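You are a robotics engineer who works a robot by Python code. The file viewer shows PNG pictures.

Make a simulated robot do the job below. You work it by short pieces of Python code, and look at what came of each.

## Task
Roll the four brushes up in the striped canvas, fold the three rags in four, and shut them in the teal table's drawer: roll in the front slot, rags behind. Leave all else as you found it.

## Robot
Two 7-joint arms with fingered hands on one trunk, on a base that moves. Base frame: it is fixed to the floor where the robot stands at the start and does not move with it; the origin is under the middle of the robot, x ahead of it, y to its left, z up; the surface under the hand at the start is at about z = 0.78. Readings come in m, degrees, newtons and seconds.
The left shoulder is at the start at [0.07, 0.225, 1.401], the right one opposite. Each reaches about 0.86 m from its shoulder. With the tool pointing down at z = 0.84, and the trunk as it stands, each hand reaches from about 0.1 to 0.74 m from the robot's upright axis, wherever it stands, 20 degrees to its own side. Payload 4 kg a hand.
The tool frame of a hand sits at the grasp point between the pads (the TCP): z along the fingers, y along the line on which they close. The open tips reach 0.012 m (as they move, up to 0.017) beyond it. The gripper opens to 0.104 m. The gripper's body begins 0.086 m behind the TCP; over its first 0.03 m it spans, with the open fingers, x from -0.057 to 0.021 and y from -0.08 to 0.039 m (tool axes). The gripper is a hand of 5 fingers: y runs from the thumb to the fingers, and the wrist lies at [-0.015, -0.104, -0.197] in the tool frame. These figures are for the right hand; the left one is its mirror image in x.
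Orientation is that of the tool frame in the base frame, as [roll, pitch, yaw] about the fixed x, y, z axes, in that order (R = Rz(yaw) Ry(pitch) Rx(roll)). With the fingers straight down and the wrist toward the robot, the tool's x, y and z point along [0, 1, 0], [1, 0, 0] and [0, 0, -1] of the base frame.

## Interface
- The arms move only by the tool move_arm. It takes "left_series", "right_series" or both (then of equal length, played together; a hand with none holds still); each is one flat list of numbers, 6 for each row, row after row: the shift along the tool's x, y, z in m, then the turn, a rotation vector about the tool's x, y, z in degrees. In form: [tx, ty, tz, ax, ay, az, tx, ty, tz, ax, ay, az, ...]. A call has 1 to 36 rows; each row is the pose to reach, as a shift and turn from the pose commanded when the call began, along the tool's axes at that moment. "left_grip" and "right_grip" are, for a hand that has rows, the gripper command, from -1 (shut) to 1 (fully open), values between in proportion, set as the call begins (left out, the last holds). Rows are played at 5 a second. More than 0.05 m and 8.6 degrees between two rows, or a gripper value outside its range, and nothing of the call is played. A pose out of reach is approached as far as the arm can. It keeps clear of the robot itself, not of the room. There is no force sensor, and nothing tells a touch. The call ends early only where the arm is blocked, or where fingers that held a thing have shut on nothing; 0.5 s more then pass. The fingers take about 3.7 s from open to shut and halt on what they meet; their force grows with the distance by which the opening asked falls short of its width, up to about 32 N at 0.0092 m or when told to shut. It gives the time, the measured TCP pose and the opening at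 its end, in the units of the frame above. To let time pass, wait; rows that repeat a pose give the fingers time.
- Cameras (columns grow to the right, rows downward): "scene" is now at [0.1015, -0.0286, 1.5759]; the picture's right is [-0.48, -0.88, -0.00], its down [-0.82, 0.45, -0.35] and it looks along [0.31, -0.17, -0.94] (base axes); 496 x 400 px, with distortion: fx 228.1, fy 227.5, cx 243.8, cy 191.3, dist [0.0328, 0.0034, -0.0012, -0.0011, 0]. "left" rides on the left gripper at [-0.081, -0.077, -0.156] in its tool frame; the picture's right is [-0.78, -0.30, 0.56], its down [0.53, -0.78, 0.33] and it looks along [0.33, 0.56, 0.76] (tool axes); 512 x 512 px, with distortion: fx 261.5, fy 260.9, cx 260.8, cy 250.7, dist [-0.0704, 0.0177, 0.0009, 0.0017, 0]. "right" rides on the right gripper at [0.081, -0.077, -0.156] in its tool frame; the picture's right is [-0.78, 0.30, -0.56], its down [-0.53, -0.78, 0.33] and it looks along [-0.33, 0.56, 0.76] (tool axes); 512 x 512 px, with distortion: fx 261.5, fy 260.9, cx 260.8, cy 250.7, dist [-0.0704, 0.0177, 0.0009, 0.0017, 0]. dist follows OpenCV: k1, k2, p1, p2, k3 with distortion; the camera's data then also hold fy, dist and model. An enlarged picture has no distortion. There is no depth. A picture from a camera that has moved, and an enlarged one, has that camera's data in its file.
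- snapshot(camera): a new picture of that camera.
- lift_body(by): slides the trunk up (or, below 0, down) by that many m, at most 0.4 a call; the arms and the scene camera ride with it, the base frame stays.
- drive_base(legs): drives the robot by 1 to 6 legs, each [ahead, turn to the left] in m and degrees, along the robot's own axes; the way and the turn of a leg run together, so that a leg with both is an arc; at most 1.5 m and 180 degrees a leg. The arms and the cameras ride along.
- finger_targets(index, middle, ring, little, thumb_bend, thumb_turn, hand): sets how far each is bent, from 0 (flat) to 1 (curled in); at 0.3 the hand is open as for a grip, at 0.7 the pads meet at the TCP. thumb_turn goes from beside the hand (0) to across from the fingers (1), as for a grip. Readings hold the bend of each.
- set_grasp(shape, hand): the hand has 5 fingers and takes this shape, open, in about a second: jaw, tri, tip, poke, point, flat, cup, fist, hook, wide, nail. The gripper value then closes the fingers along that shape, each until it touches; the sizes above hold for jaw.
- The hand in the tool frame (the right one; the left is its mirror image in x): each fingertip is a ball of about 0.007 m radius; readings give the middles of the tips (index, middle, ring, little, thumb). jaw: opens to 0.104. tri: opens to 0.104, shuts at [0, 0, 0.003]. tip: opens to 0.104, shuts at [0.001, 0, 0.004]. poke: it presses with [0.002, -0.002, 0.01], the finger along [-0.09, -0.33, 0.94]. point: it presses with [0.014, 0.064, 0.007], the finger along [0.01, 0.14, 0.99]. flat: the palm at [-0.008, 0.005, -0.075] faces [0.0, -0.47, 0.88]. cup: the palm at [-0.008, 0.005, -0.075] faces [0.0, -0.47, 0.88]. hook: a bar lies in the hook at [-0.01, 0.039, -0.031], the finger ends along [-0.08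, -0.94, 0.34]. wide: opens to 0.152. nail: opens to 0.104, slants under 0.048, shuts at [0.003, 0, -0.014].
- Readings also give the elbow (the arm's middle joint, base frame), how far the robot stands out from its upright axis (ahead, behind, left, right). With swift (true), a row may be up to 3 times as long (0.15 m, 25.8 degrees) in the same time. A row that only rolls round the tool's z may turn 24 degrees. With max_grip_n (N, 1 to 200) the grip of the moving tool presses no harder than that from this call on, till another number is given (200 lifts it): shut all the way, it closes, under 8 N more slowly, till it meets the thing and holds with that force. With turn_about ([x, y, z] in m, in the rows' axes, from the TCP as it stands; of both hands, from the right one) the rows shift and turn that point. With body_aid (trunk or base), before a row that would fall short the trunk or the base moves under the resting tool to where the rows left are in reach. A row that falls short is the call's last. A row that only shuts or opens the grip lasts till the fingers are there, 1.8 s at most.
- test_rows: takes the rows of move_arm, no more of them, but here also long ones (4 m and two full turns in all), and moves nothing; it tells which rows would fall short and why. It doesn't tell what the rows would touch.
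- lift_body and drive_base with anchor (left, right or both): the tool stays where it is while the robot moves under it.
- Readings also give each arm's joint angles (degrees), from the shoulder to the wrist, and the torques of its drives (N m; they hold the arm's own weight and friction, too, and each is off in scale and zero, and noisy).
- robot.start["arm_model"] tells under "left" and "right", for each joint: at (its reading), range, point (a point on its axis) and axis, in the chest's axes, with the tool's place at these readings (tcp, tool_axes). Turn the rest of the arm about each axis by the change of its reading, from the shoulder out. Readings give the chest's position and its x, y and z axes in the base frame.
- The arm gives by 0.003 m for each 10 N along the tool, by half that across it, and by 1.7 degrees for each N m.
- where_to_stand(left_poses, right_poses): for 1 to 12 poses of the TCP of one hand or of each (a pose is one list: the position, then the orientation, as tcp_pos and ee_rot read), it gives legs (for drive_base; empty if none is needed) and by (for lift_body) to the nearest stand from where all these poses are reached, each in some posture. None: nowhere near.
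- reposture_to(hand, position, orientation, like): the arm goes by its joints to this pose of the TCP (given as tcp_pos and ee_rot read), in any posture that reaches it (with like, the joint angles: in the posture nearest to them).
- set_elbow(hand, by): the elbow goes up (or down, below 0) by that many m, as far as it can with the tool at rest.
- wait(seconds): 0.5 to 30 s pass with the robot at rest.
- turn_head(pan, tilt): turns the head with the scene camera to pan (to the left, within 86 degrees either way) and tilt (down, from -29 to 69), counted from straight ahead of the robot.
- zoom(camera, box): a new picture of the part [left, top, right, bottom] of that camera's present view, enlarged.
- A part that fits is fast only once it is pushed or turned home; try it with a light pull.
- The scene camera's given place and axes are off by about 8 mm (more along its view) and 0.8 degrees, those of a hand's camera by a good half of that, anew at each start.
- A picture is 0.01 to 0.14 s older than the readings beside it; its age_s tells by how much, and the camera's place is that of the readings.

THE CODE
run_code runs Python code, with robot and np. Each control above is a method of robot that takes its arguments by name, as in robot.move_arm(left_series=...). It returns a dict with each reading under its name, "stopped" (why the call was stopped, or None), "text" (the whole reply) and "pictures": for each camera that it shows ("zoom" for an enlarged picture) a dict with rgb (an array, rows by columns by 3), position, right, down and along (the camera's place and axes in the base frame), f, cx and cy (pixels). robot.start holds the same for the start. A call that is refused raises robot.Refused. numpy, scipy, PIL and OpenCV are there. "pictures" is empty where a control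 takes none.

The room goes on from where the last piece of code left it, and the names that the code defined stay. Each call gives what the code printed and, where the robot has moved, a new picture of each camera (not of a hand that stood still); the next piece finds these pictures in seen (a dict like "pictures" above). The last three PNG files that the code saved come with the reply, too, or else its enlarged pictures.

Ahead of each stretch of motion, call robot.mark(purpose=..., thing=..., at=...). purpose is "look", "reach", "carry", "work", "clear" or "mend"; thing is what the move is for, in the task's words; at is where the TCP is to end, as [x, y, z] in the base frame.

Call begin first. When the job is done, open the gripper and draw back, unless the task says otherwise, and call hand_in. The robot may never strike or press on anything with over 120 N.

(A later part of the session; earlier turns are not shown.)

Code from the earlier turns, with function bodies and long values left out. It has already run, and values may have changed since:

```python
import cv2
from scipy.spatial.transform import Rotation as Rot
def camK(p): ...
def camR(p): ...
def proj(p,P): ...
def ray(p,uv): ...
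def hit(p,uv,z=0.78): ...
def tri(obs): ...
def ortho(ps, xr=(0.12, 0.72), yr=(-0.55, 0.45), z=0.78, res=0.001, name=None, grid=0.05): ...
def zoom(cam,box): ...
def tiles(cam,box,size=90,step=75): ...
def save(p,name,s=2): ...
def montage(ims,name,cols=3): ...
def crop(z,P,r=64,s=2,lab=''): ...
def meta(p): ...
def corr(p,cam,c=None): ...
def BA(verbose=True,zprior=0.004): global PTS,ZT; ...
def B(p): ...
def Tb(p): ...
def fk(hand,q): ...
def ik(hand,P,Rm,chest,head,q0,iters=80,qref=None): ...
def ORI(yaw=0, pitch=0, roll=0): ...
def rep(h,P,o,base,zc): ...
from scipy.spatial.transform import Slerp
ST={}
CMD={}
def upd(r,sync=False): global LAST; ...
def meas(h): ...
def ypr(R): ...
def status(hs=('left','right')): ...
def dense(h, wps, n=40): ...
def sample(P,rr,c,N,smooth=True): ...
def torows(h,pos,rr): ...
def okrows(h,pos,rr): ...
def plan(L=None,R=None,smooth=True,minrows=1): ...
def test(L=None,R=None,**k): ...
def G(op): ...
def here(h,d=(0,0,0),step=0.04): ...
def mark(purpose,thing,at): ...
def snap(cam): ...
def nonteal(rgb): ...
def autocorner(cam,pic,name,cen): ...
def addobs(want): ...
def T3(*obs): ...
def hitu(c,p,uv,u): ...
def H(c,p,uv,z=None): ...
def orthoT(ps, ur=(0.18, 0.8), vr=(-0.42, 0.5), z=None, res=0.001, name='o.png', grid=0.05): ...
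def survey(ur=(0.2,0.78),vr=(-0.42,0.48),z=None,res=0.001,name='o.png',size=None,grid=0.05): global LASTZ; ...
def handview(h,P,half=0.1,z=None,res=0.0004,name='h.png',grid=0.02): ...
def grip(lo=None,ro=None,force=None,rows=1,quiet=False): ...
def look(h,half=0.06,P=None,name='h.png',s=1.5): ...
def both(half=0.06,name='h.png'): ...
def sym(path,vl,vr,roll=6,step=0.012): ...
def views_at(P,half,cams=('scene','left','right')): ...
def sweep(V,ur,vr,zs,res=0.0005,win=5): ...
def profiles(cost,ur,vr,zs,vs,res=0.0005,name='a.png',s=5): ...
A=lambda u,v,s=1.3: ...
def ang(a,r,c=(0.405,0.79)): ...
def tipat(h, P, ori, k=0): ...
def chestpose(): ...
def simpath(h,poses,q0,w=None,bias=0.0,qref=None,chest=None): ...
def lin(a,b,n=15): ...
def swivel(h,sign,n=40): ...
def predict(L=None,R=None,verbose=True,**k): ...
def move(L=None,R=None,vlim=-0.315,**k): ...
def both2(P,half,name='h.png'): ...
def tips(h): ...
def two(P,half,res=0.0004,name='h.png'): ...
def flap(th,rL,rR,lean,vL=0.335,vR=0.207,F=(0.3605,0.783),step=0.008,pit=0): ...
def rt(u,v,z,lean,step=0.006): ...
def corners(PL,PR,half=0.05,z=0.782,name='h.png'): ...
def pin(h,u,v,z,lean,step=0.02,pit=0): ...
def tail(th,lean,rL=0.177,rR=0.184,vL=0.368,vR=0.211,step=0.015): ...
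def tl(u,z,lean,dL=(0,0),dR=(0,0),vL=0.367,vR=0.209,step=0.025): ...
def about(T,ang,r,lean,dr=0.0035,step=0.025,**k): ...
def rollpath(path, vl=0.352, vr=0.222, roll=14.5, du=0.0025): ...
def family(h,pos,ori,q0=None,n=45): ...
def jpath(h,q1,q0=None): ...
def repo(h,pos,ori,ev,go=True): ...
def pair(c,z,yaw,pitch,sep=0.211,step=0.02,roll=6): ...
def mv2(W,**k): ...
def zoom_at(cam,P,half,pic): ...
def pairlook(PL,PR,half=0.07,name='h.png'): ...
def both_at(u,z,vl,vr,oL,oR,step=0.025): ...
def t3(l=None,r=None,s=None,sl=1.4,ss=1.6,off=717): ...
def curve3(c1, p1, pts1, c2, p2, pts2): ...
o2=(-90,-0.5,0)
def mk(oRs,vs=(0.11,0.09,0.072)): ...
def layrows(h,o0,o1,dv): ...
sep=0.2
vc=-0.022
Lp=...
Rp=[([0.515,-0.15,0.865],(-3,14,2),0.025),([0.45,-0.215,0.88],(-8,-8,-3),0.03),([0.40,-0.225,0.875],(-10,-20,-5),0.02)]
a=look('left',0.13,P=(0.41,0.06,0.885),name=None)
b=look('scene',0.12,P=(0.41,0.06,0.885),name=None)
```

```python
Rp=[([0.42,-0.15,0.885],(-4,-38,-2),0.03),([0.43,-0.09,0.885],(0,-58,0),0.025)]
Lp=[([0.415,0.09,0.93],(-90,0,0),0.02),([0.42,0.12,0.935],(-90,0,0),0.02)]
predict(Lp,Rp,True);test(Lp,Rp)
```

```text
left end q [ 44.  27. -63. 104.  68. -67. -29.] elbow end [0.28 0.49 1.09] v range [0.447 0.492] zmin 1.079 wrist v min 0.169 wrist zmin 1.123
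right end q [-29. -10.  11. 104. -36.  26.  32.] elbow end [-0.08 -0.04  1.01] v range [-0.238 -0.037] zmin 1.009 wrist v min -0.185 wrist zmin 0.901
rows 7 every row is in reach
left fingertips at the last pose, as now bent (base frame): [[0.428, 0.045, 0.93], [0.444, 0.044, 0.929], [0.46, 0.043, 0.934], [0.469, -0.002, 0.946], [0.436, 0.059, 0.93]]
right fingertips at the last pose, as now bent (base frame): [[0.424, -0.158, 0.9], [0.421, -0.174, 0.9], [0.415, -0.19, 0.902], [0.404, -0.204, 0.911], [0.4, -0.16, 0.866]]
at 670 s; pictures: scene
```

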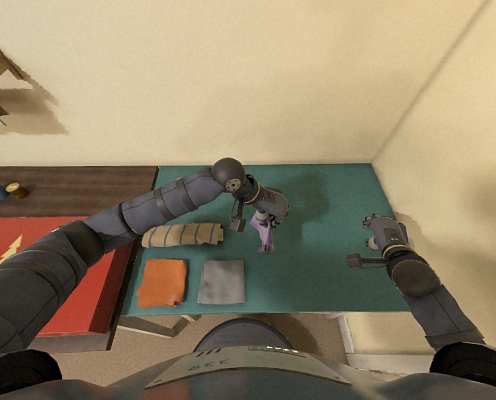

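```python
def simT(h,wps,q0,ch,start=None,n=8):
    c=(B(ch),chestpose()[1]);P=[]
    W=([start] if start else [])+wps
    for a,b in zip(W[:-1],W[1:]):
        sl=Slerp([0,1],Rot.from_matrix([ORI(*a[1]),ORI(*b[1])]))
        for t in np.arange(1,n+1)/n: P.append((B(np.array(a[0])*(1-t)+np.array(b[0])*t),sl(t).as_matrix()))
    o=simpath(h,P,q0,chest=c)
    for i in range(n-1,len(o),n):
        q,e,w=o[i];p=Tb(c[1]@fk(h,q)[0]+c[0]);print(h,W[i//n+1][0],W[i//n+1][1],'q',q.round(),'elb',e.round(2),'wr',w.round(2),'err',round(np.linalg.norm(p-np.array(W[i//n+1][0])),3))
    return o[-1][0]
qR=predict(None,Rp,False)['right'][0][-1][0];qL=predict(Lp,None,False)['left'][0][-1][0]
for zc in (1.17,):
    ch=(-0.293,0.135,zc)
    simT('right',[([0.19,-0.078,0.712],(0,-70,0)),([0.222,-0.078,0.706],(0,-70,0)),([0.08,-0.078,0.706],(0,-70,0)),([-0.08,-0.078,0.706],(0,-70,0))],qR,ch,([0.14,-0.09,0.885+zc-1.302],(0,-58,0)))
    simT('left',[([0.13,0.12,0.935],(-90,0,0)),([0.14,0.0,0.76],(-90,0,0)),([0.14,-0.11,0.688],(-90,30,0)),([0.14,-0.17,0.72],(-90,25,0)),([0.3,0.16,0.82],(-90,0,0)),([0.3,0.33,0.79],(-90,0,0)),([0.445,0.325,0.80],(0,-12,0)),([0.02,0.0,0.80],(0,-5,0)),([0.02,-0.02,0.69],(0,10,0))],qL,ch,([0.13,0.12,0.935+zc-1.302],(-90,0,0)))
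```

```text
right [0.19, -0.078, 0.712] (0, -70, 0) q [-13. -13.  19.  77. -31.  50.  20.] elb [-0.28 -0.02  0.85] wr [-0.03 -0.09  0.68] err 0.0
right [0.222, -0.078, 0.706] (0, -70, 0) q [ -8. -13.  19.  71. -31.  49.  18.] elb [-0.25 -0.02  0.85] wr [ 0.   -0.09  0.68] err 0.0
right [0.08, -0.078, 0.706] (0, -70, 0) q [-28. -16.  19.  84. -29.  58.  20.] elb [-0.36 -0.01  0.88] wr [-0.14 -0.09  0.68] err 0.0
right [-0.08, -0.078, 0.706] (0, -70, 0) q [-46. -17.  22.  84. -25.  76.  20.] elb [-0.44  0.    0.94] wr [-0.3  -0.09  0.68] err 0.0
left [0.13, 0.12, 0.935] (-90, 0, 0) q [ 56.  26. -56. 112.  77. -80. -17.] elb [0.04 0.49 1.01] wr [0.15 0.22 1.13] err 0.0
left [0.14, 0.0, 0.76] (-90, 0, 0) q [ 45.   7. -70.  84.  61. -62. -27.] elb [0.02 0.38 0.94] wr [0.16 0.1  0.96] err 0.0
left [0.14, -0.11, 0.688] (-90, 30, 0) q [ 53. -22. -83.  30.  54. -70. -26.] elb [0.02 0.22 0.99] wr [ 0.19 -0.01  0.88] err 0.134
left [0.14, -0.17, 0.72] (-90, 25, 0) q [ 56. -23. -84.  30.  59. -69. -23.] elb [0.02 0.21 1.01] wr [ 0.2  -0.02  0.91] err 0.174
left [0.3, 0.16, 0.82] (-90, 0, 0) q [ 60.  17. -61.  63.  86. -70. -57.] elb [0.06 0.44 1.02] wr [0.32 0.26 1.02] err 0.0
left [0.3, 0.33, 0.79] (-90, 0, 0) q [ 55.  33. -56.  61.  94. -75. -76.] elb [0.02 0.52 1.02] wr [0.32 0.43 0.99] err 0.0
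left [0.445, 0.325, 0.8] (0, -12, 0) q [ 51.  24. -52.  65.  21. -49.  41.] elb [0.02 0.48 0.98] wr [0.3  0.34 0.97] err 0.0
left [0.02, 0.0, 0.8] (0, -5, 0) q [  23.   -6.  -83.  108.  -21. -111.   75.] elb [-0.09  0.3   0.87] wr [-0.1   0.02  0.99] err 0.0
left [0.02, -0.02, 0.69] (0, 10, 0) q [ 19.  -8. -76.  89. -10. -95.  76.] elb [-0.11  0.3   0.86] wr [-0.05 -0.    0.9 ] err 0.0
at 670 s; pictures: none, as the robot has not moved
```

```python
mark('reach','drawer handle',(0.222,-0.078,0.706))
move(L=Lp,R=Rp,ro=0.034,quiet=True)
r=upd(robot.drive_base(legs=[[-0.29,0]]),True);print(r['stopped']);status()
p=snap('scene');save(p,'s.png',2)
```

```text
None
left tcp [0.1306 0.1206 0.9338] ypr [-89.8   0.   -0.1] err mm [0. 0. 0.] open 0.0 q [ 44.  27. -63. 104.  68. -67. -28.] elb [-0.01  0.49  1.09]
right tcp [ 0.1411 -0.0895  0.8848] ypr [ -0.5 -57.8   0.4] err mm [0. 0. 0.] open 0.0341 q [-30.  -7.   8. 104. -29.  24.  26.] elb [-0.37 -0.05  1.01]
t 675.0 stopped None chest [-0.2917  0.1354  1.3018]
at 675 s; pictures: scene, right, left, s.png
```

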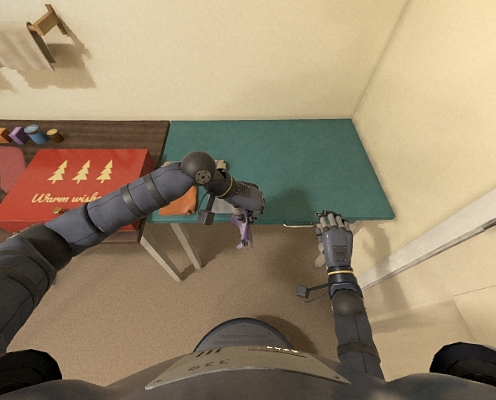

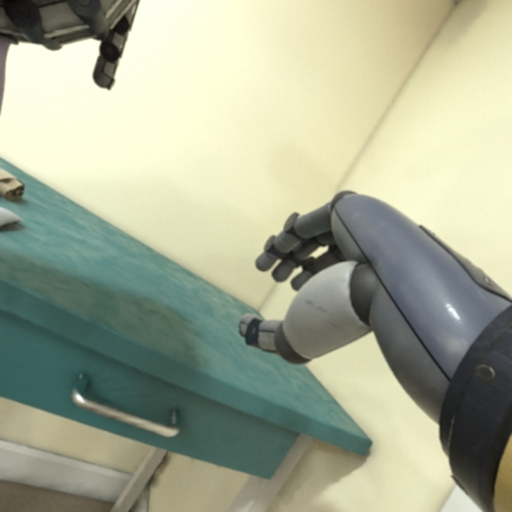

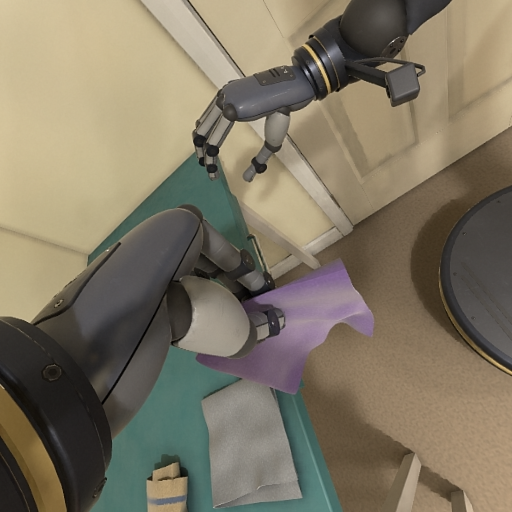

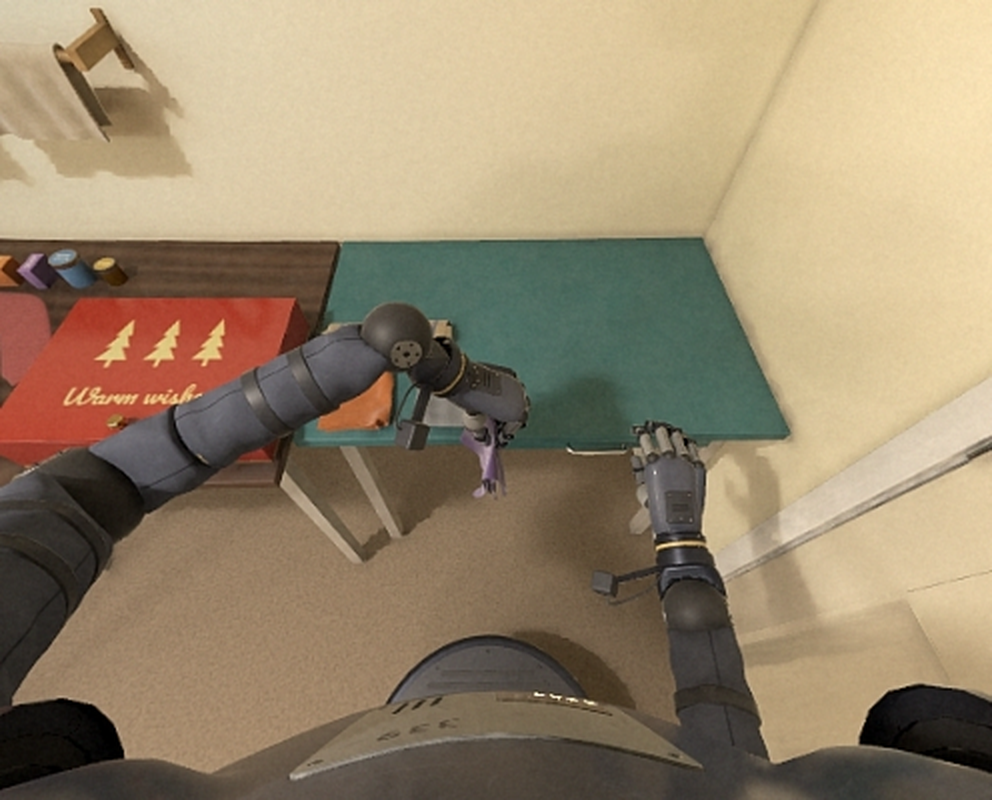

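```python
r=upd(robot.lift_body(by=-0.13,anchor='left'),True);print(r['stopped']);status()
P=(0.222,-0.078,0.706)
zl=look('left',0.10,P=P,name=None);zr=look('right',0.10,P=P,name=None);zs=look('scene',0.10,P=P,name=None)
montage([cv2.resize(zl['rgb'],None,fx=1.4,fy=1.4),cv2.resize(zr['rgb'],None,fx=1.4,fy=1.4)],'h.png',2);save(zs,'s.png',1.6)
```

```text
None
left tcp [0.1301 0.1207 0.9346] ypr [-89.8   0.    0. ] err mm [0. 0. 0.] open 0.0 q [ 56.  26. -56. 112.  77. -80. -17.] elb [0.04 0.49 1.01]
right tcp [ 0.1405 -0.0894  0.7554] ypr [ -0.5 -57.9   0.4] err mm [0. 0. 0.] open 0.0341 q [-30.  -7.   8. 104. -29.  24.  26.] elb [-0.37 -0.05  0.88]
t 677.7 stopped None chest [-0.2926  0.1353  1.1724]
at 678 s; pictures: scene, right, h.png, s.png
```

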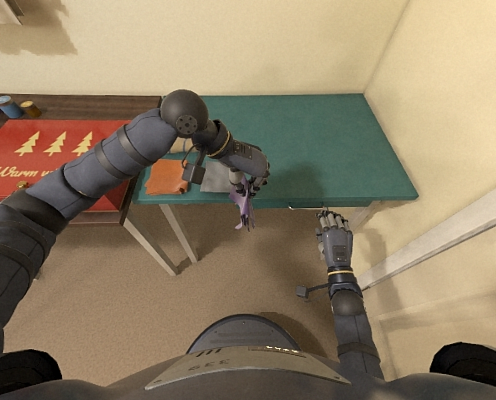

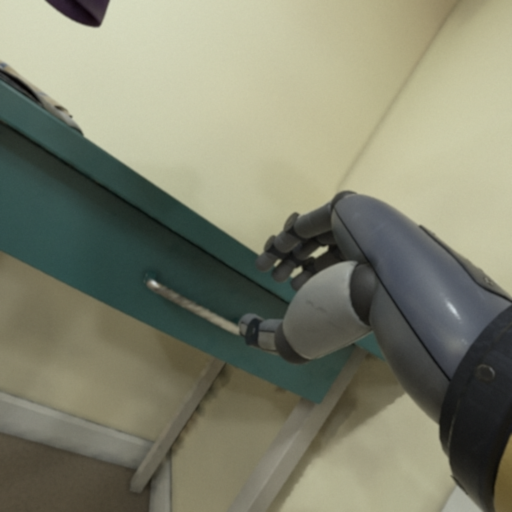

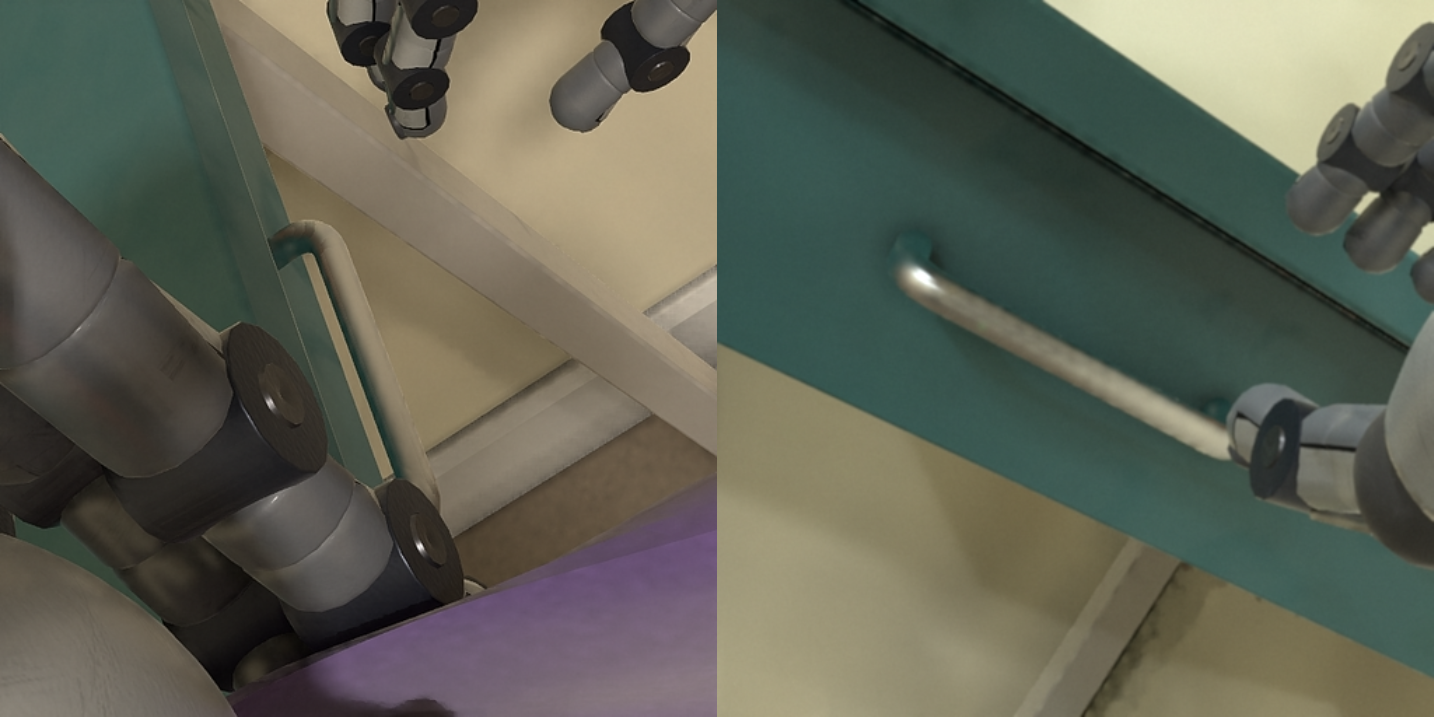

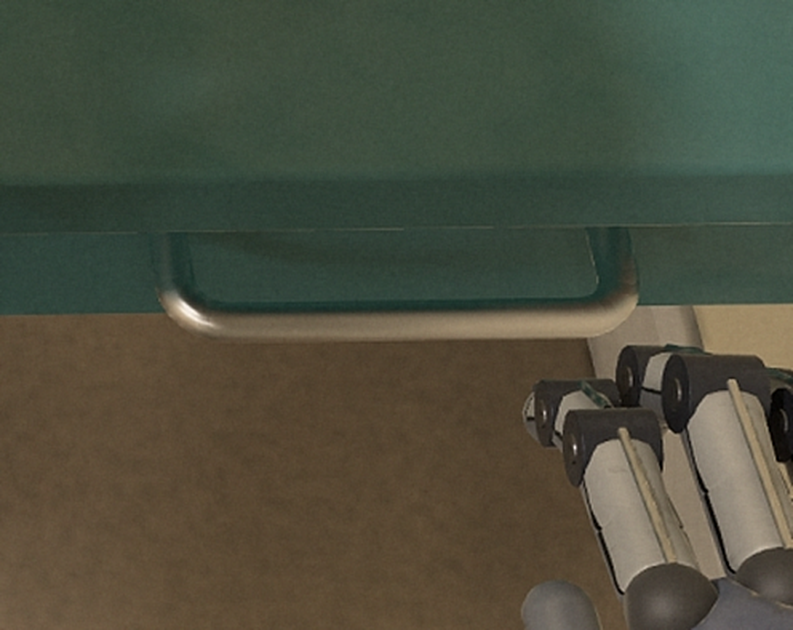

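```python
for o in curve3('scene',zs,np.array([(230,322),(400,320),(570,318)])/1.6,'right',zr,(np.array([(915,280),(960,305),(1090,372),(1200,433),(1230,448)])-[717,0])/1.4):print('bar',o)
for o in curve3('scene',zs,np.array([(400,320),(570,318)])/1.6,'left',zl,np.array([(328,245),(345,290),(385,390),(418,480)])/1.4):print('bar l',o)
for o in curve3('scene',zs,np.array([(50,232),(400,228)])/1.6,'right',zr,(np.array([(900,-0),(1100,122),(1300,255)])-[717,0])/1.4):print('top lower edge?',o)
for o in curve3('scene',zs,np.array([(50,314),(130,313),(680,305)])/1.6,'right',zr,(np.array([(717,343),(1080,512),(1434,677)])-[717,0])/1.4):print('front bottom',o)
print(H('scene',zs,np.array([(155,270),(637,270),(400,300),(400,341)])/1.6,0.706))
print(H('scene',zs,np.array([(400,180),(400,228)])/1.6,0.7797))
```

```text
bar (array([ 0.2252, -0.0377,  0.7007]), 0.0002)
bar (array([ 0.2248, -0.0795,  0.701 ]), 0.0)
bar (array([ 0.2251, -0.1214,  0.7003]), 0.0002)
bar l (array([ 0.212 , -0.0723,  0.7228]), 0.0)
bar l (array([ 0.2185, -0.1173,  0.7103]), 0.0012)
top lower edge? (array([0.2147, 0.0134, 0.7604]), 0.0042)
top lower edge? (array([ 0.213 , -0.0635,  0.7619]), 0.0004)
front bottom (array([ 0.2576, -0.0035,  0.6512]), 0.0002)
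front bottom (array([ 0.2576, -0.0248,  0.6512]), 0.0)
front bottom (array([ 0.2576, -0.1704,  0.6514]), 0.0004)
[[ 0.2371 -0.02    0.706 ]
 [ 0.2351 -0.1386  0.706 ]
 [ 0.2275 -0.0788  0.706 ]
 [ 0.216  -0.0768  0.706 ]]
[[ 0.2144 -0.0599  0.7797]
 [ 0.2017 -0.0577  0.7797]]
at 678 s; pictures: none, as the robot has not moved
```

```python
oH=(0,-78,0);PH=np.array([0.2305,-0.07,0.7007])
Rp=[([0.165,-0.075,0.718],(0,-75,0),0.02),([0.205,-0.07,0.7035],oH,0.012),(PH,oH,0.007)]
predict(None,Rp+[([-0.08,-0.07,0.7007],oH,0.04)],True);test(None,Rp+[([-0.08,-0.07,0.7007],oH,0.04)])
move(R=Rp,ro=0.027)
print(tips('right').round(4))
look('right',0.06,P=PH,name='h.png')
```

```text
right end q [-41. -13.  19.  73. -19.  87.  13.] elbow end [-0.42 -0.02  0.92] v range [-0.043 -0.019] zmin 0.846 wrist v min -0.101 wrist zmin 0.64
rows 25 every row is in reach
right fingertips at the last pose, as now bent (base frame): [[-0.081, -0.051, 0.723], [-0.084, -0.068, 0.723], [-0.091, -0.084, 0.724], [-0.104, -0.097, 0.729], [-0.093, -0.055, 0.676]]
right tcp [ 0.2288 -0.0704  0.6995] ypr [ -0.5 -78.2   0.5] err mm [-1.7 -0.4 -1.2] open 0.0267 q [-3. -1.  0. 56. -1. 62.  0.] elb [-0.22 -0.09  0.84]
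t 680.4 stopped None chest [-0.2929  0.1353  1.1717]
[[ 0.237  -0.0644  0.7192]
 [ 0.2353 -0.0813  0.7173]
 [ 0.2329 -0.0991  0.72  ]
 [ 0.222  -0.1127  0.726 ]
 [ 0.2273 -0.0703  0.6788]]
at 680 s; pictures: scene, right, h.png
```

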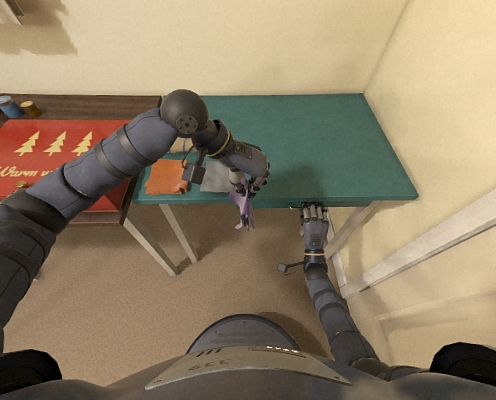

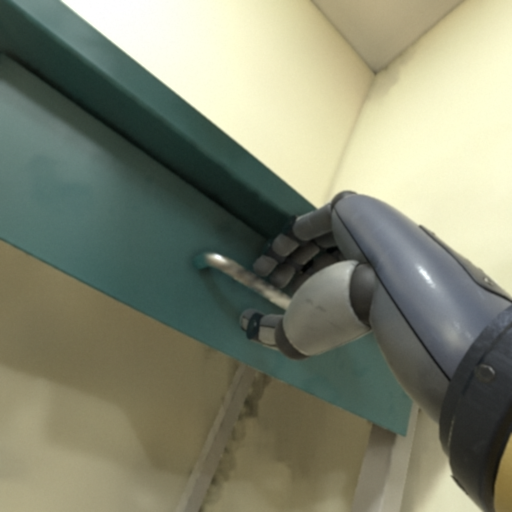

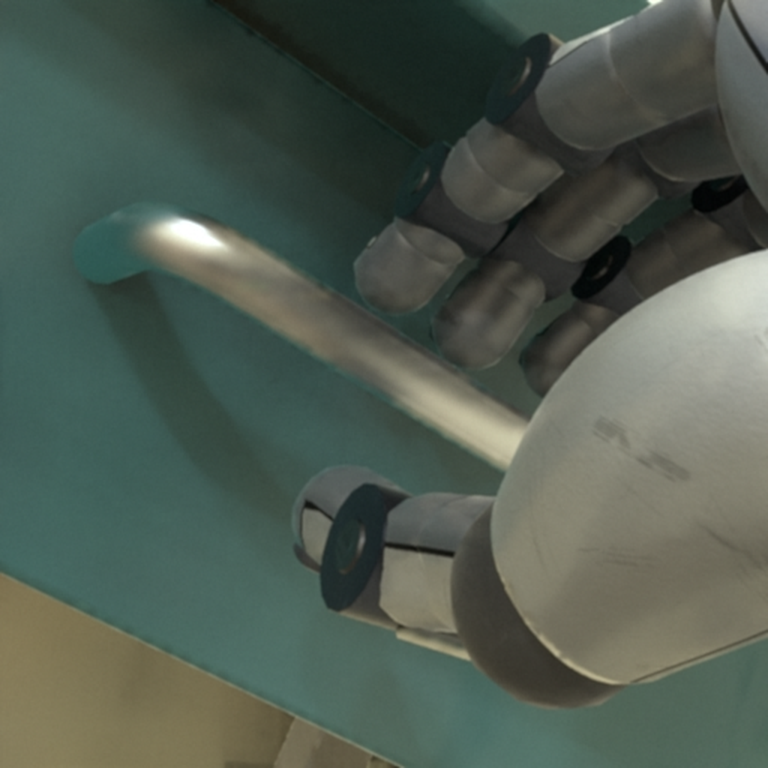

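```python
zq=look('right',0.06,P=PH,name=None)
for o in curve3('scene',zs,np.array([(280,321),(400,320)])/1.6,'right',zq,np.array([(200,243),(250,275),(380,360),(515,445)])/1.5):print('bar',o)
for o in curve3('right',zr,(np.array([(1000,325),(1090,372)])-[717,0])/1.4,'right',zq,np.array([(200,243),(250,275),(380,360),(515,445)])/1.5):print('bar rr',o)
```

```text
bar (array([ 0.2247, -0.0497,  0.7017]), 0.0002)
bar (array([ 0.2247, -0.0792,  0.7014]), 0.0002)
bar rr (array([ 0.2235, -0.0539,  0.7012]), 0.0)
bar rr (array([ 0.2243, -0.0825,  0.7012]), 0.0)
at 680 s; pictures: 2015_zoom.png
```

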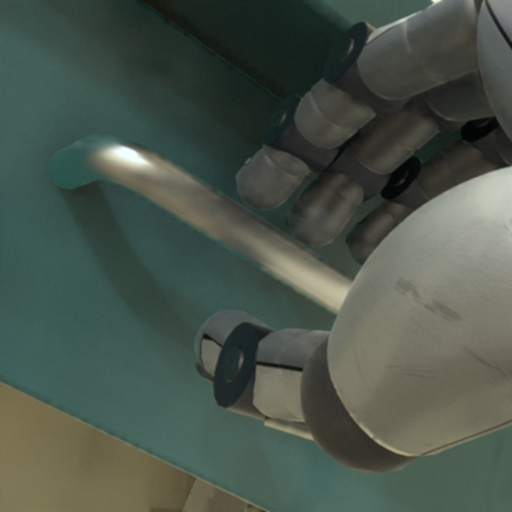

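```python
PH=np.array([0.2315,-0.07,0.7012])
move(R=[(PH,oH,0.005)],ro=0,force=32,minrows=6,quiet=True)
print(ST['right_opening'],np.array(ST['right_fingertips'])*1000,Tb(meas('right')[0]))
mark('work','open the drawer',(-0.07,-0.07,0.7012))
move(R=[(PH+[-0.05,0,0],oH,0.008)])
print(ST['right_opening'],{k:v for k,v in ST.items() if 'right' in k and 'torq' in k})
look('right',0.07,P=PH+[-0.05,0,0],name='h.png')
```

```text
0.0 [[  6.3   2.3   2.8]
 [-11.6   1.9   1.6]
 [-26.7   4.7   0.4]
 [-42.6   5.8 -11.6]
 [  0.8  -7.1   2. ]] [ 0.233  -0.0704  0.6997]
right tcp [ 0.1855 -0.0704  0.6997] ypr [  4.  -77.9  -4.3] err mm [ 4.  -0.4 -1.5] open 0.0 q [-10.  -1.   0.  63.  -1.  62.  -1.] elb [-0.26 -0.08  0.84]
t 684.8 stopped None chest [-0.2914  0.1354  1.1717]
0.0 {'right_joint torques': [0.64, -0.69, 0.19, 5.9, 0.28, 1.77, 0.59]}
at 685 s; pictures: scene, right, h.png
```

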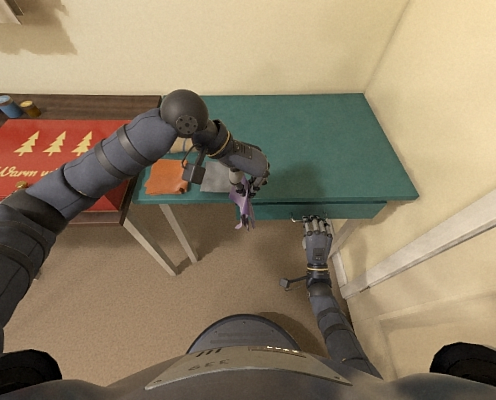

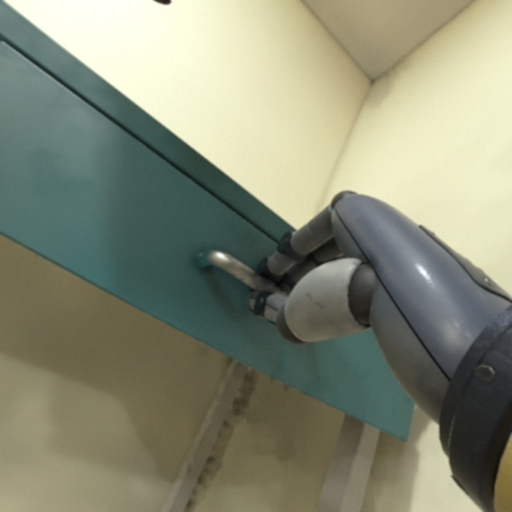

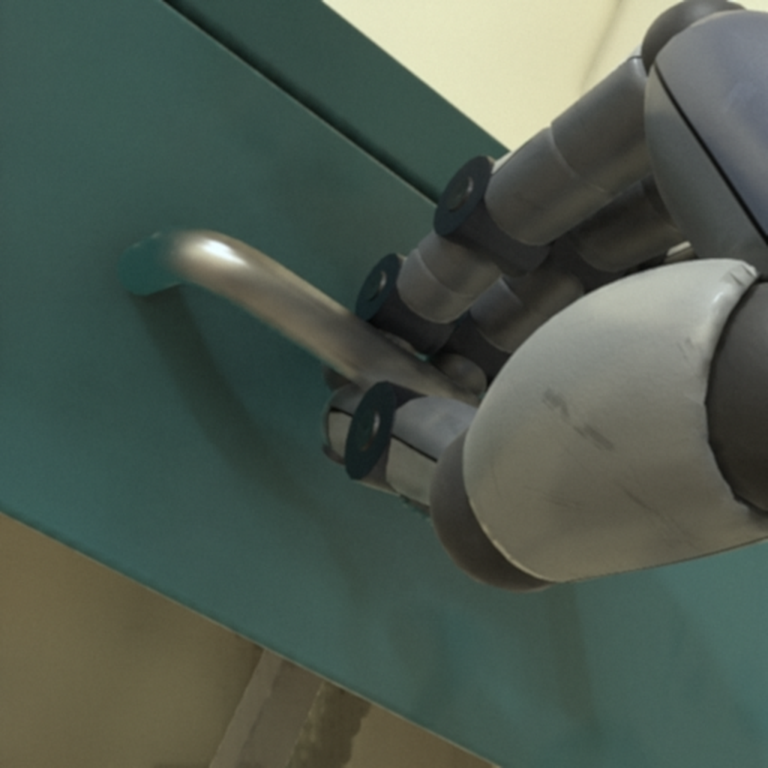

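```python
move(R=[(PH+[-0.22,0,0],oH,0.02)])
p=snap('scene');z=look('scene',0.3,P=(0.14,-0.08,0.72),name='s.png',s=2)
look('left',0.25,P=(0.13,-0.08,0.7),name='h.png',s=1.8)
```

```text
right tcp [ 0.015  -0.0706  0.6998] ypr [  3.5 -77.8  -3.8] err mm [ 3.5 -0.6 -1.4] open 0.0 q [-32.  12. -18.  75.  20.  76. -15.] elb [-0.38 -0.15  0.89]
t 687.2 stopped None chest [-0.2913  0.1354  1.1715]
at 687 s; pictures: scene, right, s.png, h.png
```

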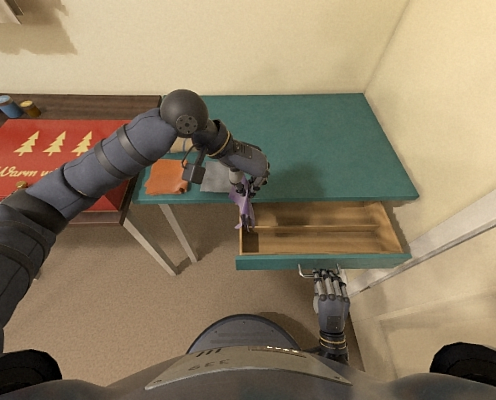

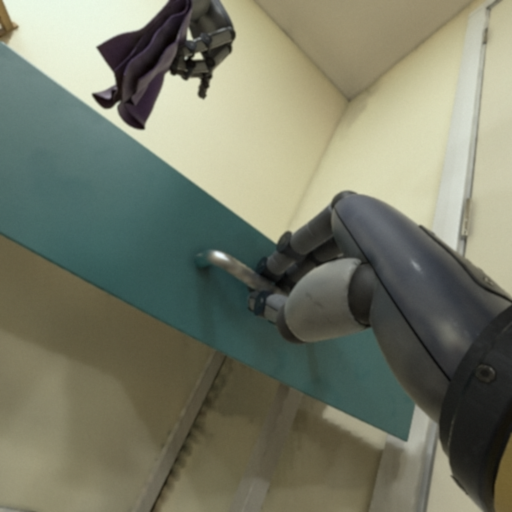

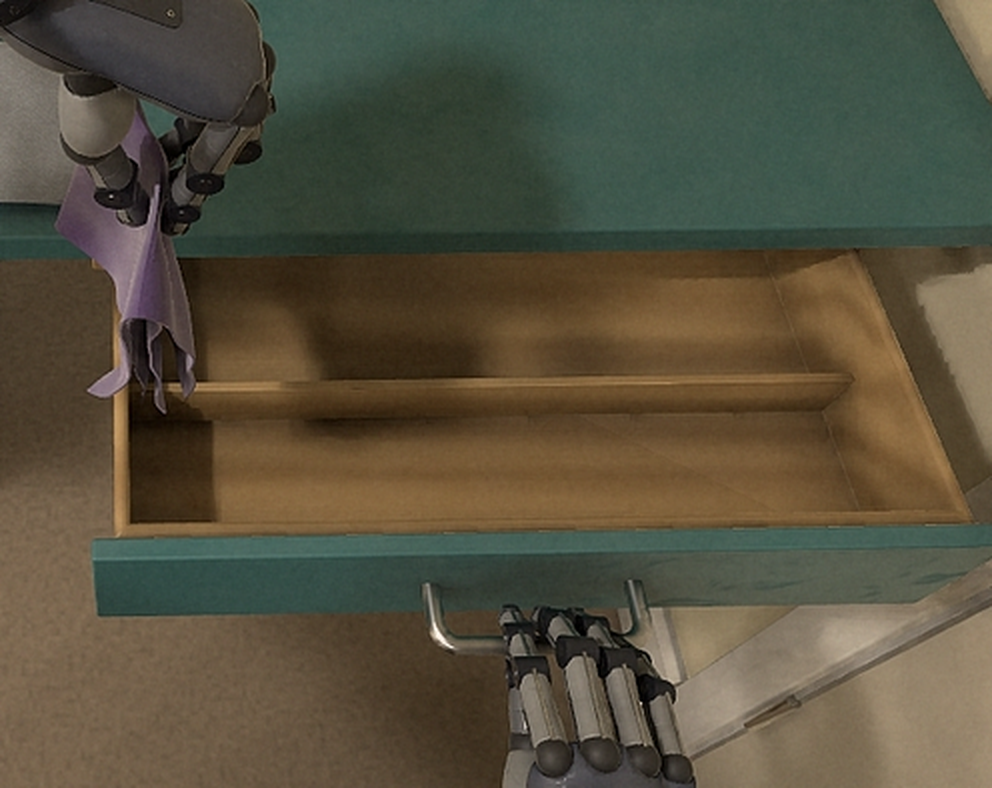

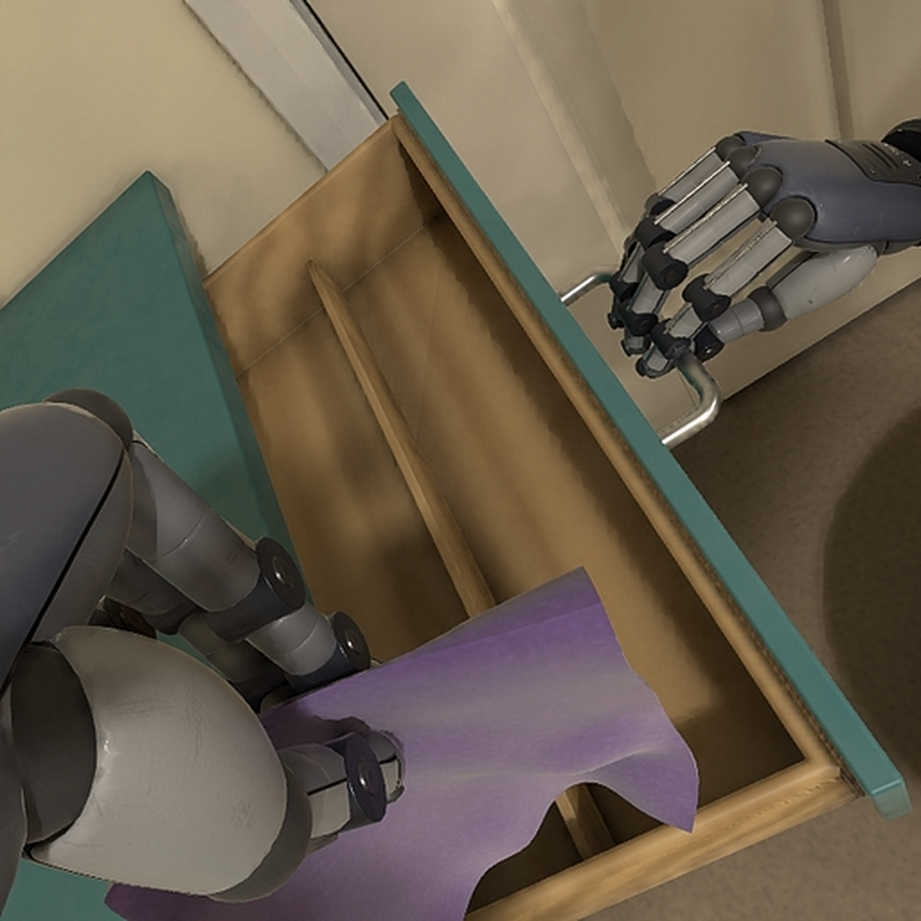

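```python
zs=look('scene',0.3,P=(0.14,-0.08,0.72),name=None);zl=look('left',0.25,P=(0.13,-0.08,0.7),name=None)
def t2(s,l): return T3(('scene',zs,np.array(s)/2),('left',zl,np.array(l)/1.8))
print('div top R',t2((852,378),(311,262)))
print('div bot R',t2((822,410),(338,305)))
print('inner top FR',t2((955,512),(392,127)))
print('inner top FL',t2((130,523),(805,760)))
print('panel top L front',t2((93,557),(902,782)),t2((93,540),(872,795)))
for z in (0.66,0.665,0.67):
    print(z,'floor line scene',H('scene',zs,np.array([(822,410),(765,255),(858,505),(300,420)])/2,z).round(3).tolist(),'left',H('left',zl,np.array([(338,305),(240,375),(441,215)])/1.8,z).round(3).tolist())
orthoT([('scene',zs)],(0.0,0.30),(-0.34,0.18),0.665,0.0005,'o.png',0.02)
```

```text
div top R (array([ 0.1552, -0.2963,  0.7035]), [0.0018, 0.0018])
div bot R (array([ 0.1649, -0.3106,  0.6425]), [0.0002, 0.0002])
inner top FR (array([ 0.0585, -0.2971,  0.7432]), [0.0008, 0.0008])
inner top FL (array([0.0591, 0.1374, 0.7461]), [0.001, 0.001])
panel top L front (array([0.038 , 0.1565, 0.7568]), [0.0013, 0.0013]) (array([0.0475, 0.1565, 0.7546]), [0.0011, 0.0011])
0.66 floor line scene [[0.157, -0.3, 0.66], [0.272, -0.3, 0.66], [0.095, -0.3, 0.66], [0.155, 0.029, 0.66]] left [[0.161, -0.291, 0.66], [0.256, -0.298, 0.66], [0.065, -0.298, 0.66]]
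0.665 floor line scene [[0.154, -0.296, 0.665], [0.269, -0.297, 0.665], [0.093, -0.297, 0.665], [0.153, 0.03, 0.665]] left [[0.159, -0.285, 0.665], [0.253, -0.292, 0.665], [0.065, -0.292, 0.665]]
0.67 floor line scene [[0.152, -0.293, 0.67], [0.266, -0.294, 0.67], [0.091, -0.294, 0.67], [0.151, 0.031, 0.67]] left [[0.158, -0.28, 0.67], [0.251, -0.287, 0.67], [0.064, -0.287, 0.67]]
at 687 s; pictures: o.png
```

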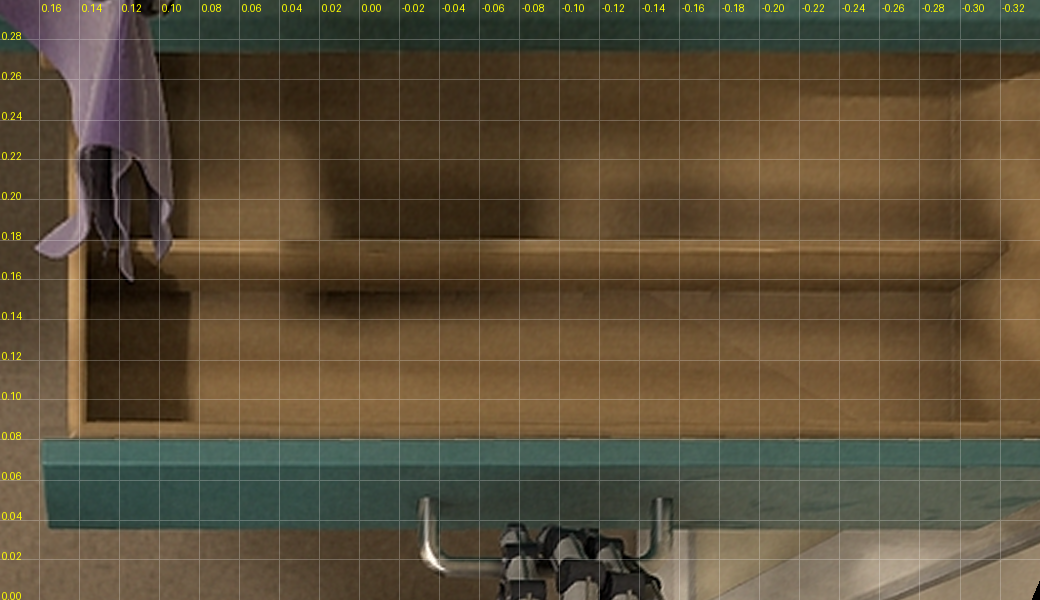

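```python
d=0.22
while d<0.315:
    d+=0.016
    move(R=[(PH+[-d,0,0],oH,0.008)],quiet=True)
    e=Tb(meas('right')[0]-CMD['right'][0])*1000;print(round(d,3),e.round(1),ST['right_opening'],Tb(ST['right_elbow']).round(2))
    if e[0]>6.5: break
status()
z=look('scene',0.3,P=(0.08,-0.08,0.72),name='s.png',s=2)
```

```text
0.236 [ 3.8 -0.6 -1.5] 0.0 [-0.39 -0.15  0.89]
0.252 [ 4.3 -0.6 -1.5] 0.0 [-0.39 -0.15  0.9 ]
0.268 [ 3.6 -0.9 -1.4] 0.0 [-0.4  -0.15  0.9 ]
0.284 [ 3.5 -0.8 -1.4] 0.0 [-0.41 -0.15  0.91]
0.3 [ 4.2 -0.6 -1.3] 0.0 [-0.42 -0.15  0.91]
0.316 [ 3.9 -0.7 -1.2] 0.0 [-0.42 -0.15  0.92]
left tcp [0.1311 0.1205 0.9338] ypr [-89.8   0.1  -0.1] err mm [ 0.9 -0.1 -0.8] open 0.0 q [ 56.  26. -56. 112.  77. -80. -17.] elb [0.04 0.49 1.01]
right tcp [-0.0806 -0.0707  0.7   ] ypr [  3.6 -77.9  -3.8] err mm [ 3.9 -0.7 -1.2] open 0.0 q [-41.  12. -19.  74.  18.  87. -15.] elb [-0.42 -0.15  0.92]
t 693.8 stopped None chest [-0.2914  0.1351  1.1715]
at 694 s; pictures: scene, right, s.png
```

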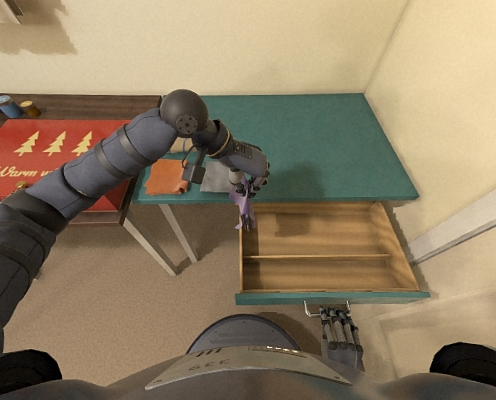

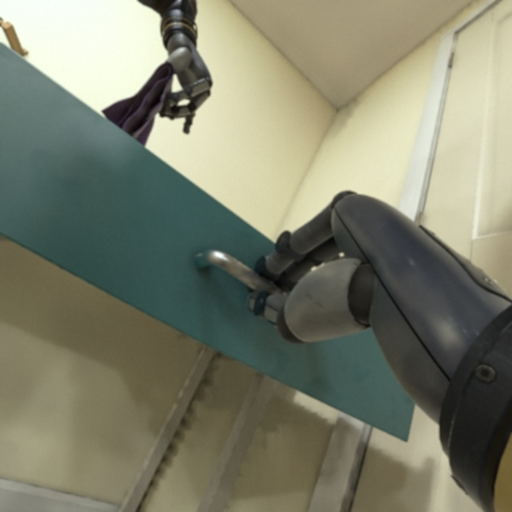

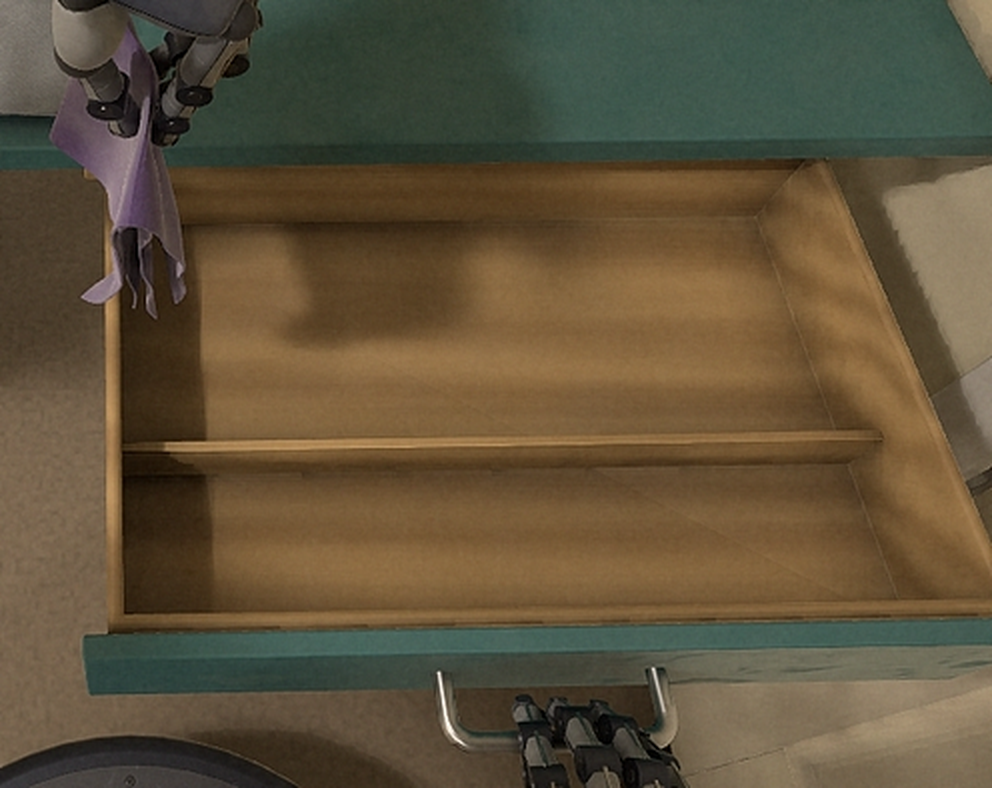

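```python
zs=z
print(H('scene',zs,np.array([(757,216),(400,221),(850,463),(400,469)])/2,0.6635).round(3))
print(H('scene',zs,np.array([(882,436),(400,439),(400,447)])/2,0.703).round(3))
print(H('scene',zs,np.array([(125,614),(122,450),(500,608)])/2,0.745).round(3))
ZF=0.6635;dz=ZF-0.7797
def laypath(uc,vf,dz,pend=28,roll=0):
    # vf: where the fold edge is to lie
    v=vf+0.035
    A=[([uc,v+0.117,0.884+dz],(-90,2,0),0.016),([uc,v+0.087,0.858+dz],(-90,pend*0.32,roll*0.3),0.03),([uc,v+0.047,0.832+dz],(-90,pend*0.62,roll*0.6),0.028),([uc,v+0.017,0.813+dz],(-90,pend*0.87,roll*0.9),0.018),([uc,v,0.804+dz],(-90,pend,roll),0.012)]
    X=[([uc,v-0.005,0.806+dz],(-90,pend,roll),0.003),([uc,v-0.014,0.809+dz],(-90,pend-2,roll+1),0.005),([uc,v-0.04,0.813+dz],(-90,pend-8,roll+4),0.010),([uc,v-0.06,0.83+dz],(-90,pend-14,roll+6),0.015),([uc,v-0.06,0.875+dz],(-90,pend-20,roll+6),0.02)]
    return A,X
for vf,pe,ro in ((-0.14,25,3),(-0.125,22,4),(-0.11,22,4)):
    A,X=laypath(0.136,vf,dz,pe,ro);pre=[([0.136,A[0][0][1],0.85],(-90,0,0),0.03)]
    print(vf,test(pre+A+X,None)['text'][:0])
```

```text
[[ 0.229 -0.298  0.664]
 [ 0.229 -0.055  0.664]
 [ 0.059 -0.299  0.664]
 [ 0.06  -0.029  0.664]]
[[ 0.062 -0.298  0.703]
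 [ 0.064 -0.023  0.703]
 [ 0.06  -0.022  0.703]]
[[-0.035  0.136  0.745]
 [ 0.046  0.136  0.745]
 [-0.036 -0.049  0.745]]
rows 28 left hand would fall short: row 15, 16, 17, 18, 19, 20, 21, 22, 23, 24, 25, 26, 27, 28 (row 15: the arm would meet the robot's body; short by 0.011 m and 2.0 degrees; the last pose is in reach with the trunk moved by -0.1 m; with body_aid the robot looks for a place from which the rows are in reach)
left fingertips at the last pose, as now bent (base frame): [[0.101, -0.187, 0.754], [0.117, -0.189, 0.755], [0.132, -0.19, 0.763], [0.139, -0.236, 0.773], [0.109, -0.173, 0.756]]
-0.14 
rows 28 left hand would fall short: row 16, 17, 18, 19, 20, 21, 22, 23, 24, 25, 26 (row 16: the arm would meet the robot's body; short by 0.013 m and 2.0 degrees; another posture of the arm reaches the last pose; with body_aid the robot looks for a place from which the rows are in reach)
left fingertips at the last pose, as now bent (base frame): [[0.104, -0.173, 0.754], [0.12, -0.175, 0.755], [0.135, -0.175, 0.763], [0.141, -0.221, 0.776], [0.111, -0.159, 0.755]]
-0.125 
rows 27 left hand would fall short: row 16, 17, 18, 19, 20, 21, 22, 23, 24 (row 16: the arm would meet the robot's body; short by 0.012 m and 2.0 degrees; another posture of the arm reaches the last pose; with body_aid the robot looks for a place from which the rows are in reach)
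left fingertips at the last pose, as now bent (base frame): [[0.107, -0.158, 0.754], [0.122, -0.16, 0.755], [0.137, -0.161, 0.763], [0.144, -0.206, 0.776], [0.114, -0.144, 0.755]]
-0.11
at 694 s; pictures: scene
```

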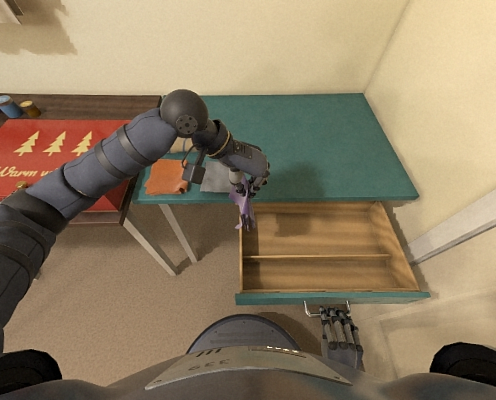

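```python
def pose6(p,o): return [float(x) for x in B(p)]+[float(x) for x in Rot.from_matrix(ORI(*o)).as_euler('xyz',degrees=True)]
LP=[pose6([0.136,-0.205,0.688],(-90,26,0)),pose6([0.136,-0.25,0.72],(-90,15,5)),pose6([0.136,0.12,0.77],(-90,0,0)),pose6([0.30,0.33,0.79],(-90,0,0)),pose6([0.445,0.325,0.80],(0,-10,0)),pose6([0.012,-0.06,0.71],(0,12,0))]
print(robot.where_to_stand(left_poses=LP)['text'][:400])
print(robot.where_to_stand(left_poses=LP,right_poses=[pose6([0.2,-0.08,0.70],(0,-70,0)),pose6([-0.1,-0.08,0.70],(0,-60,0))])['text'][:400])
def simH(h,wps,q0,ch,head,n=8):
    c=(B(ch),Rot.from_euler('z',head,degrees=True).as_matrix()@chestpose()[1])
    p0,R0_,_,_=fk(h,np.array(q0,float));cur=(c[1]@p0+c[0],c[1]@R0_);P=[]
    for w in wps:
        nx=(B(w[0]),ORI(*w[1]));sl=Slerp([0,1],Rot.from_matrix([cur[1],nx[1]]))
        for t in np.arange(1,n+1)/n: P.append((cur[0]*(1-t)+nx[0]*t,sl(t).as_matrix()))
        cur=nx
    o=simpath(h,P,q0,chest=c)
    for i in range(n-1,len(o),n):
        q,e,w=o[i];p=Tb(c[1]@fk(h,q)[0]+c[0]);er=c[1].T@(B(e)-c[0]);print(h,np.round(wps[i//n][0],3),wps[i//n][1],'q',q.round(),'elb chest',er.round(2),'err',round(np.linalg.norm(p-np.array(wps[i//n][0])),3))
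for head in (-25,-35):
    print(head)
    simH('left',[([0.136,-0.09,0.77],(-90,0,0)),([0.136,-0.205,0.688],(-90,26,0)),([0.136,-0.25,0.72],(-90,15,5)),([0.3,0.16,0.82],(-90,0,0)),([0.136,0.12,0.77],(-90,0,0)),([0.3,0.33,0.79],(-90,0,0)),([0.445,0.325,0.80],(0,-12,0)),([0.012,-0.04,0.80],(0,0,0)),([0.012,-0.04,0.70],(0,12,0))],ST['left_joint angles'],(-0.292,0.135,1.172),head)
```

```text
legs: [[0.0, -45.0], [0.2121, 0.0], [0.0, 45.0]]
by: 0.0
legs: [[0.0, -45.0], [0.1061, 0.0], [0.0, 30.0]]
by: -0.2
-25
left [ 0.136 -0.09   0.77 ] (-90, 0, 0) q [ 41.  23. -62.  96.  50. -60.  -7.] elb chest [ 0.28  0.34 -0.23] err 0.0
left [ 0.136 -0.205  0.688] (-90, 26, 0) q [ 57. -23. -69.  21.  52. -63. -22.] elb chest [ 0.32  0.08 -0.16] err 0.0
left [ 0.136 -0.25   0.72 ] (-90, 15, 5) q [ 56. -18. -70.  36.  48. -58. -16.] elb chest [ 0.33  0.11 -0.17] err 0.0
left [0.3  0.16 0.82] (-90, 0, 0) q [ 40.  56. -48.  91.  91. -61. -46.] elb chest [ 0.21  0.49 -0.14] err 0.0
left [0.136 0.12  0.77 ] (-90, 0, 0) q [ 26.  59. -55. 119.  64. -48. -18.] elb chest [ 0.16  0.5  -0.16] err 0.0
left [0.3  0.33 0.79] (-90, 0, 0) q [ 26.  75. -44.  85. 115. -57. -76.] elb chest [ 0.13  0.54 -0.08] err 0.0
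left [0.445 0.325 0.8  ] (0, -12, 0) q [ 26.  63. -40.  90.  22. -49.  63.] elb chest [ 0.15  0.51 -0.14] err 0.0
left [ 0.012 -0.04   0.8  ] (0, 0, 0) q [  21.    2.  -70.  115.  -20. -115.   83.] elb chest [ 0.19  0.22 -0.31] err 0.026
left [ 0.012 -0.04   0.7  ] (0, 12, 0) q [  13.    4.  -62.  103.  -12. -104.   83.] elb chest [ 0.15  0.23 -0.32] err 0.0
-35
left [ 0.136 -0.09   0.77 ] (-90, 0, 0) q [ 35.  35. -57. 105.  48. -59.  -0.] elb chest [ 0.24  0.4  -0.22] err 0.0
left [ 0.136 -0.205  0.688] (-90, 26, 0) q [ 52.  -2. -67.  48.  48. -70.  -9.] elb chest [ 0.33  0.19 -0.2 ] err 0.0
left [ 0.136 -0.25   0.72 ] (-90, 15, 5) q [ 52.  -1. -67.  56.  44. -63.  -6.] elb chest [ 0.34  0.2  -0.2 ] err 0.0
left [0.3  0.16 0.82] (-90, 0, 0) q [ 27.  74. -42.  99. 100. -50. -48.] elb chest [ 0.13  0.54 -0.09] err 0.0
left [0.136 0.12  0.77 ] (-90, 0, 0) q [ 15.  74. -51. 125.  61. -35.  -9.] elb chest [ 0.11  0.54 -0.1 ] err 0.0
left [0.3  0.33 0.79] (-90, 0, 0) q [ 15.  93. -53.  89. 145. -43. -94.] elb chest [0.08 0.56 0.01] err 0.0
left [0.445 0.325 0.8  ] (0, -12, 0) q [-59. 128. -10.  97. 164.  34. -18.] elb chest [0.25 0.49 0.09] err 0.02
left [ 0.012 -0.04   0.8  ] (0, 0, 0) q [-66. 147.  78. 144. 164. 115. -56.] elb chest [0.33 0.39 0.11] err 0.522
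left [ 0.012 -0.04   0.7  ] (0, 12, 0) q [ -66.  147.   90.  144.  164.  115. -101.] elb chest [0.33 0.39 0.12] err 0.669
at 694 s; pictures: scene
```

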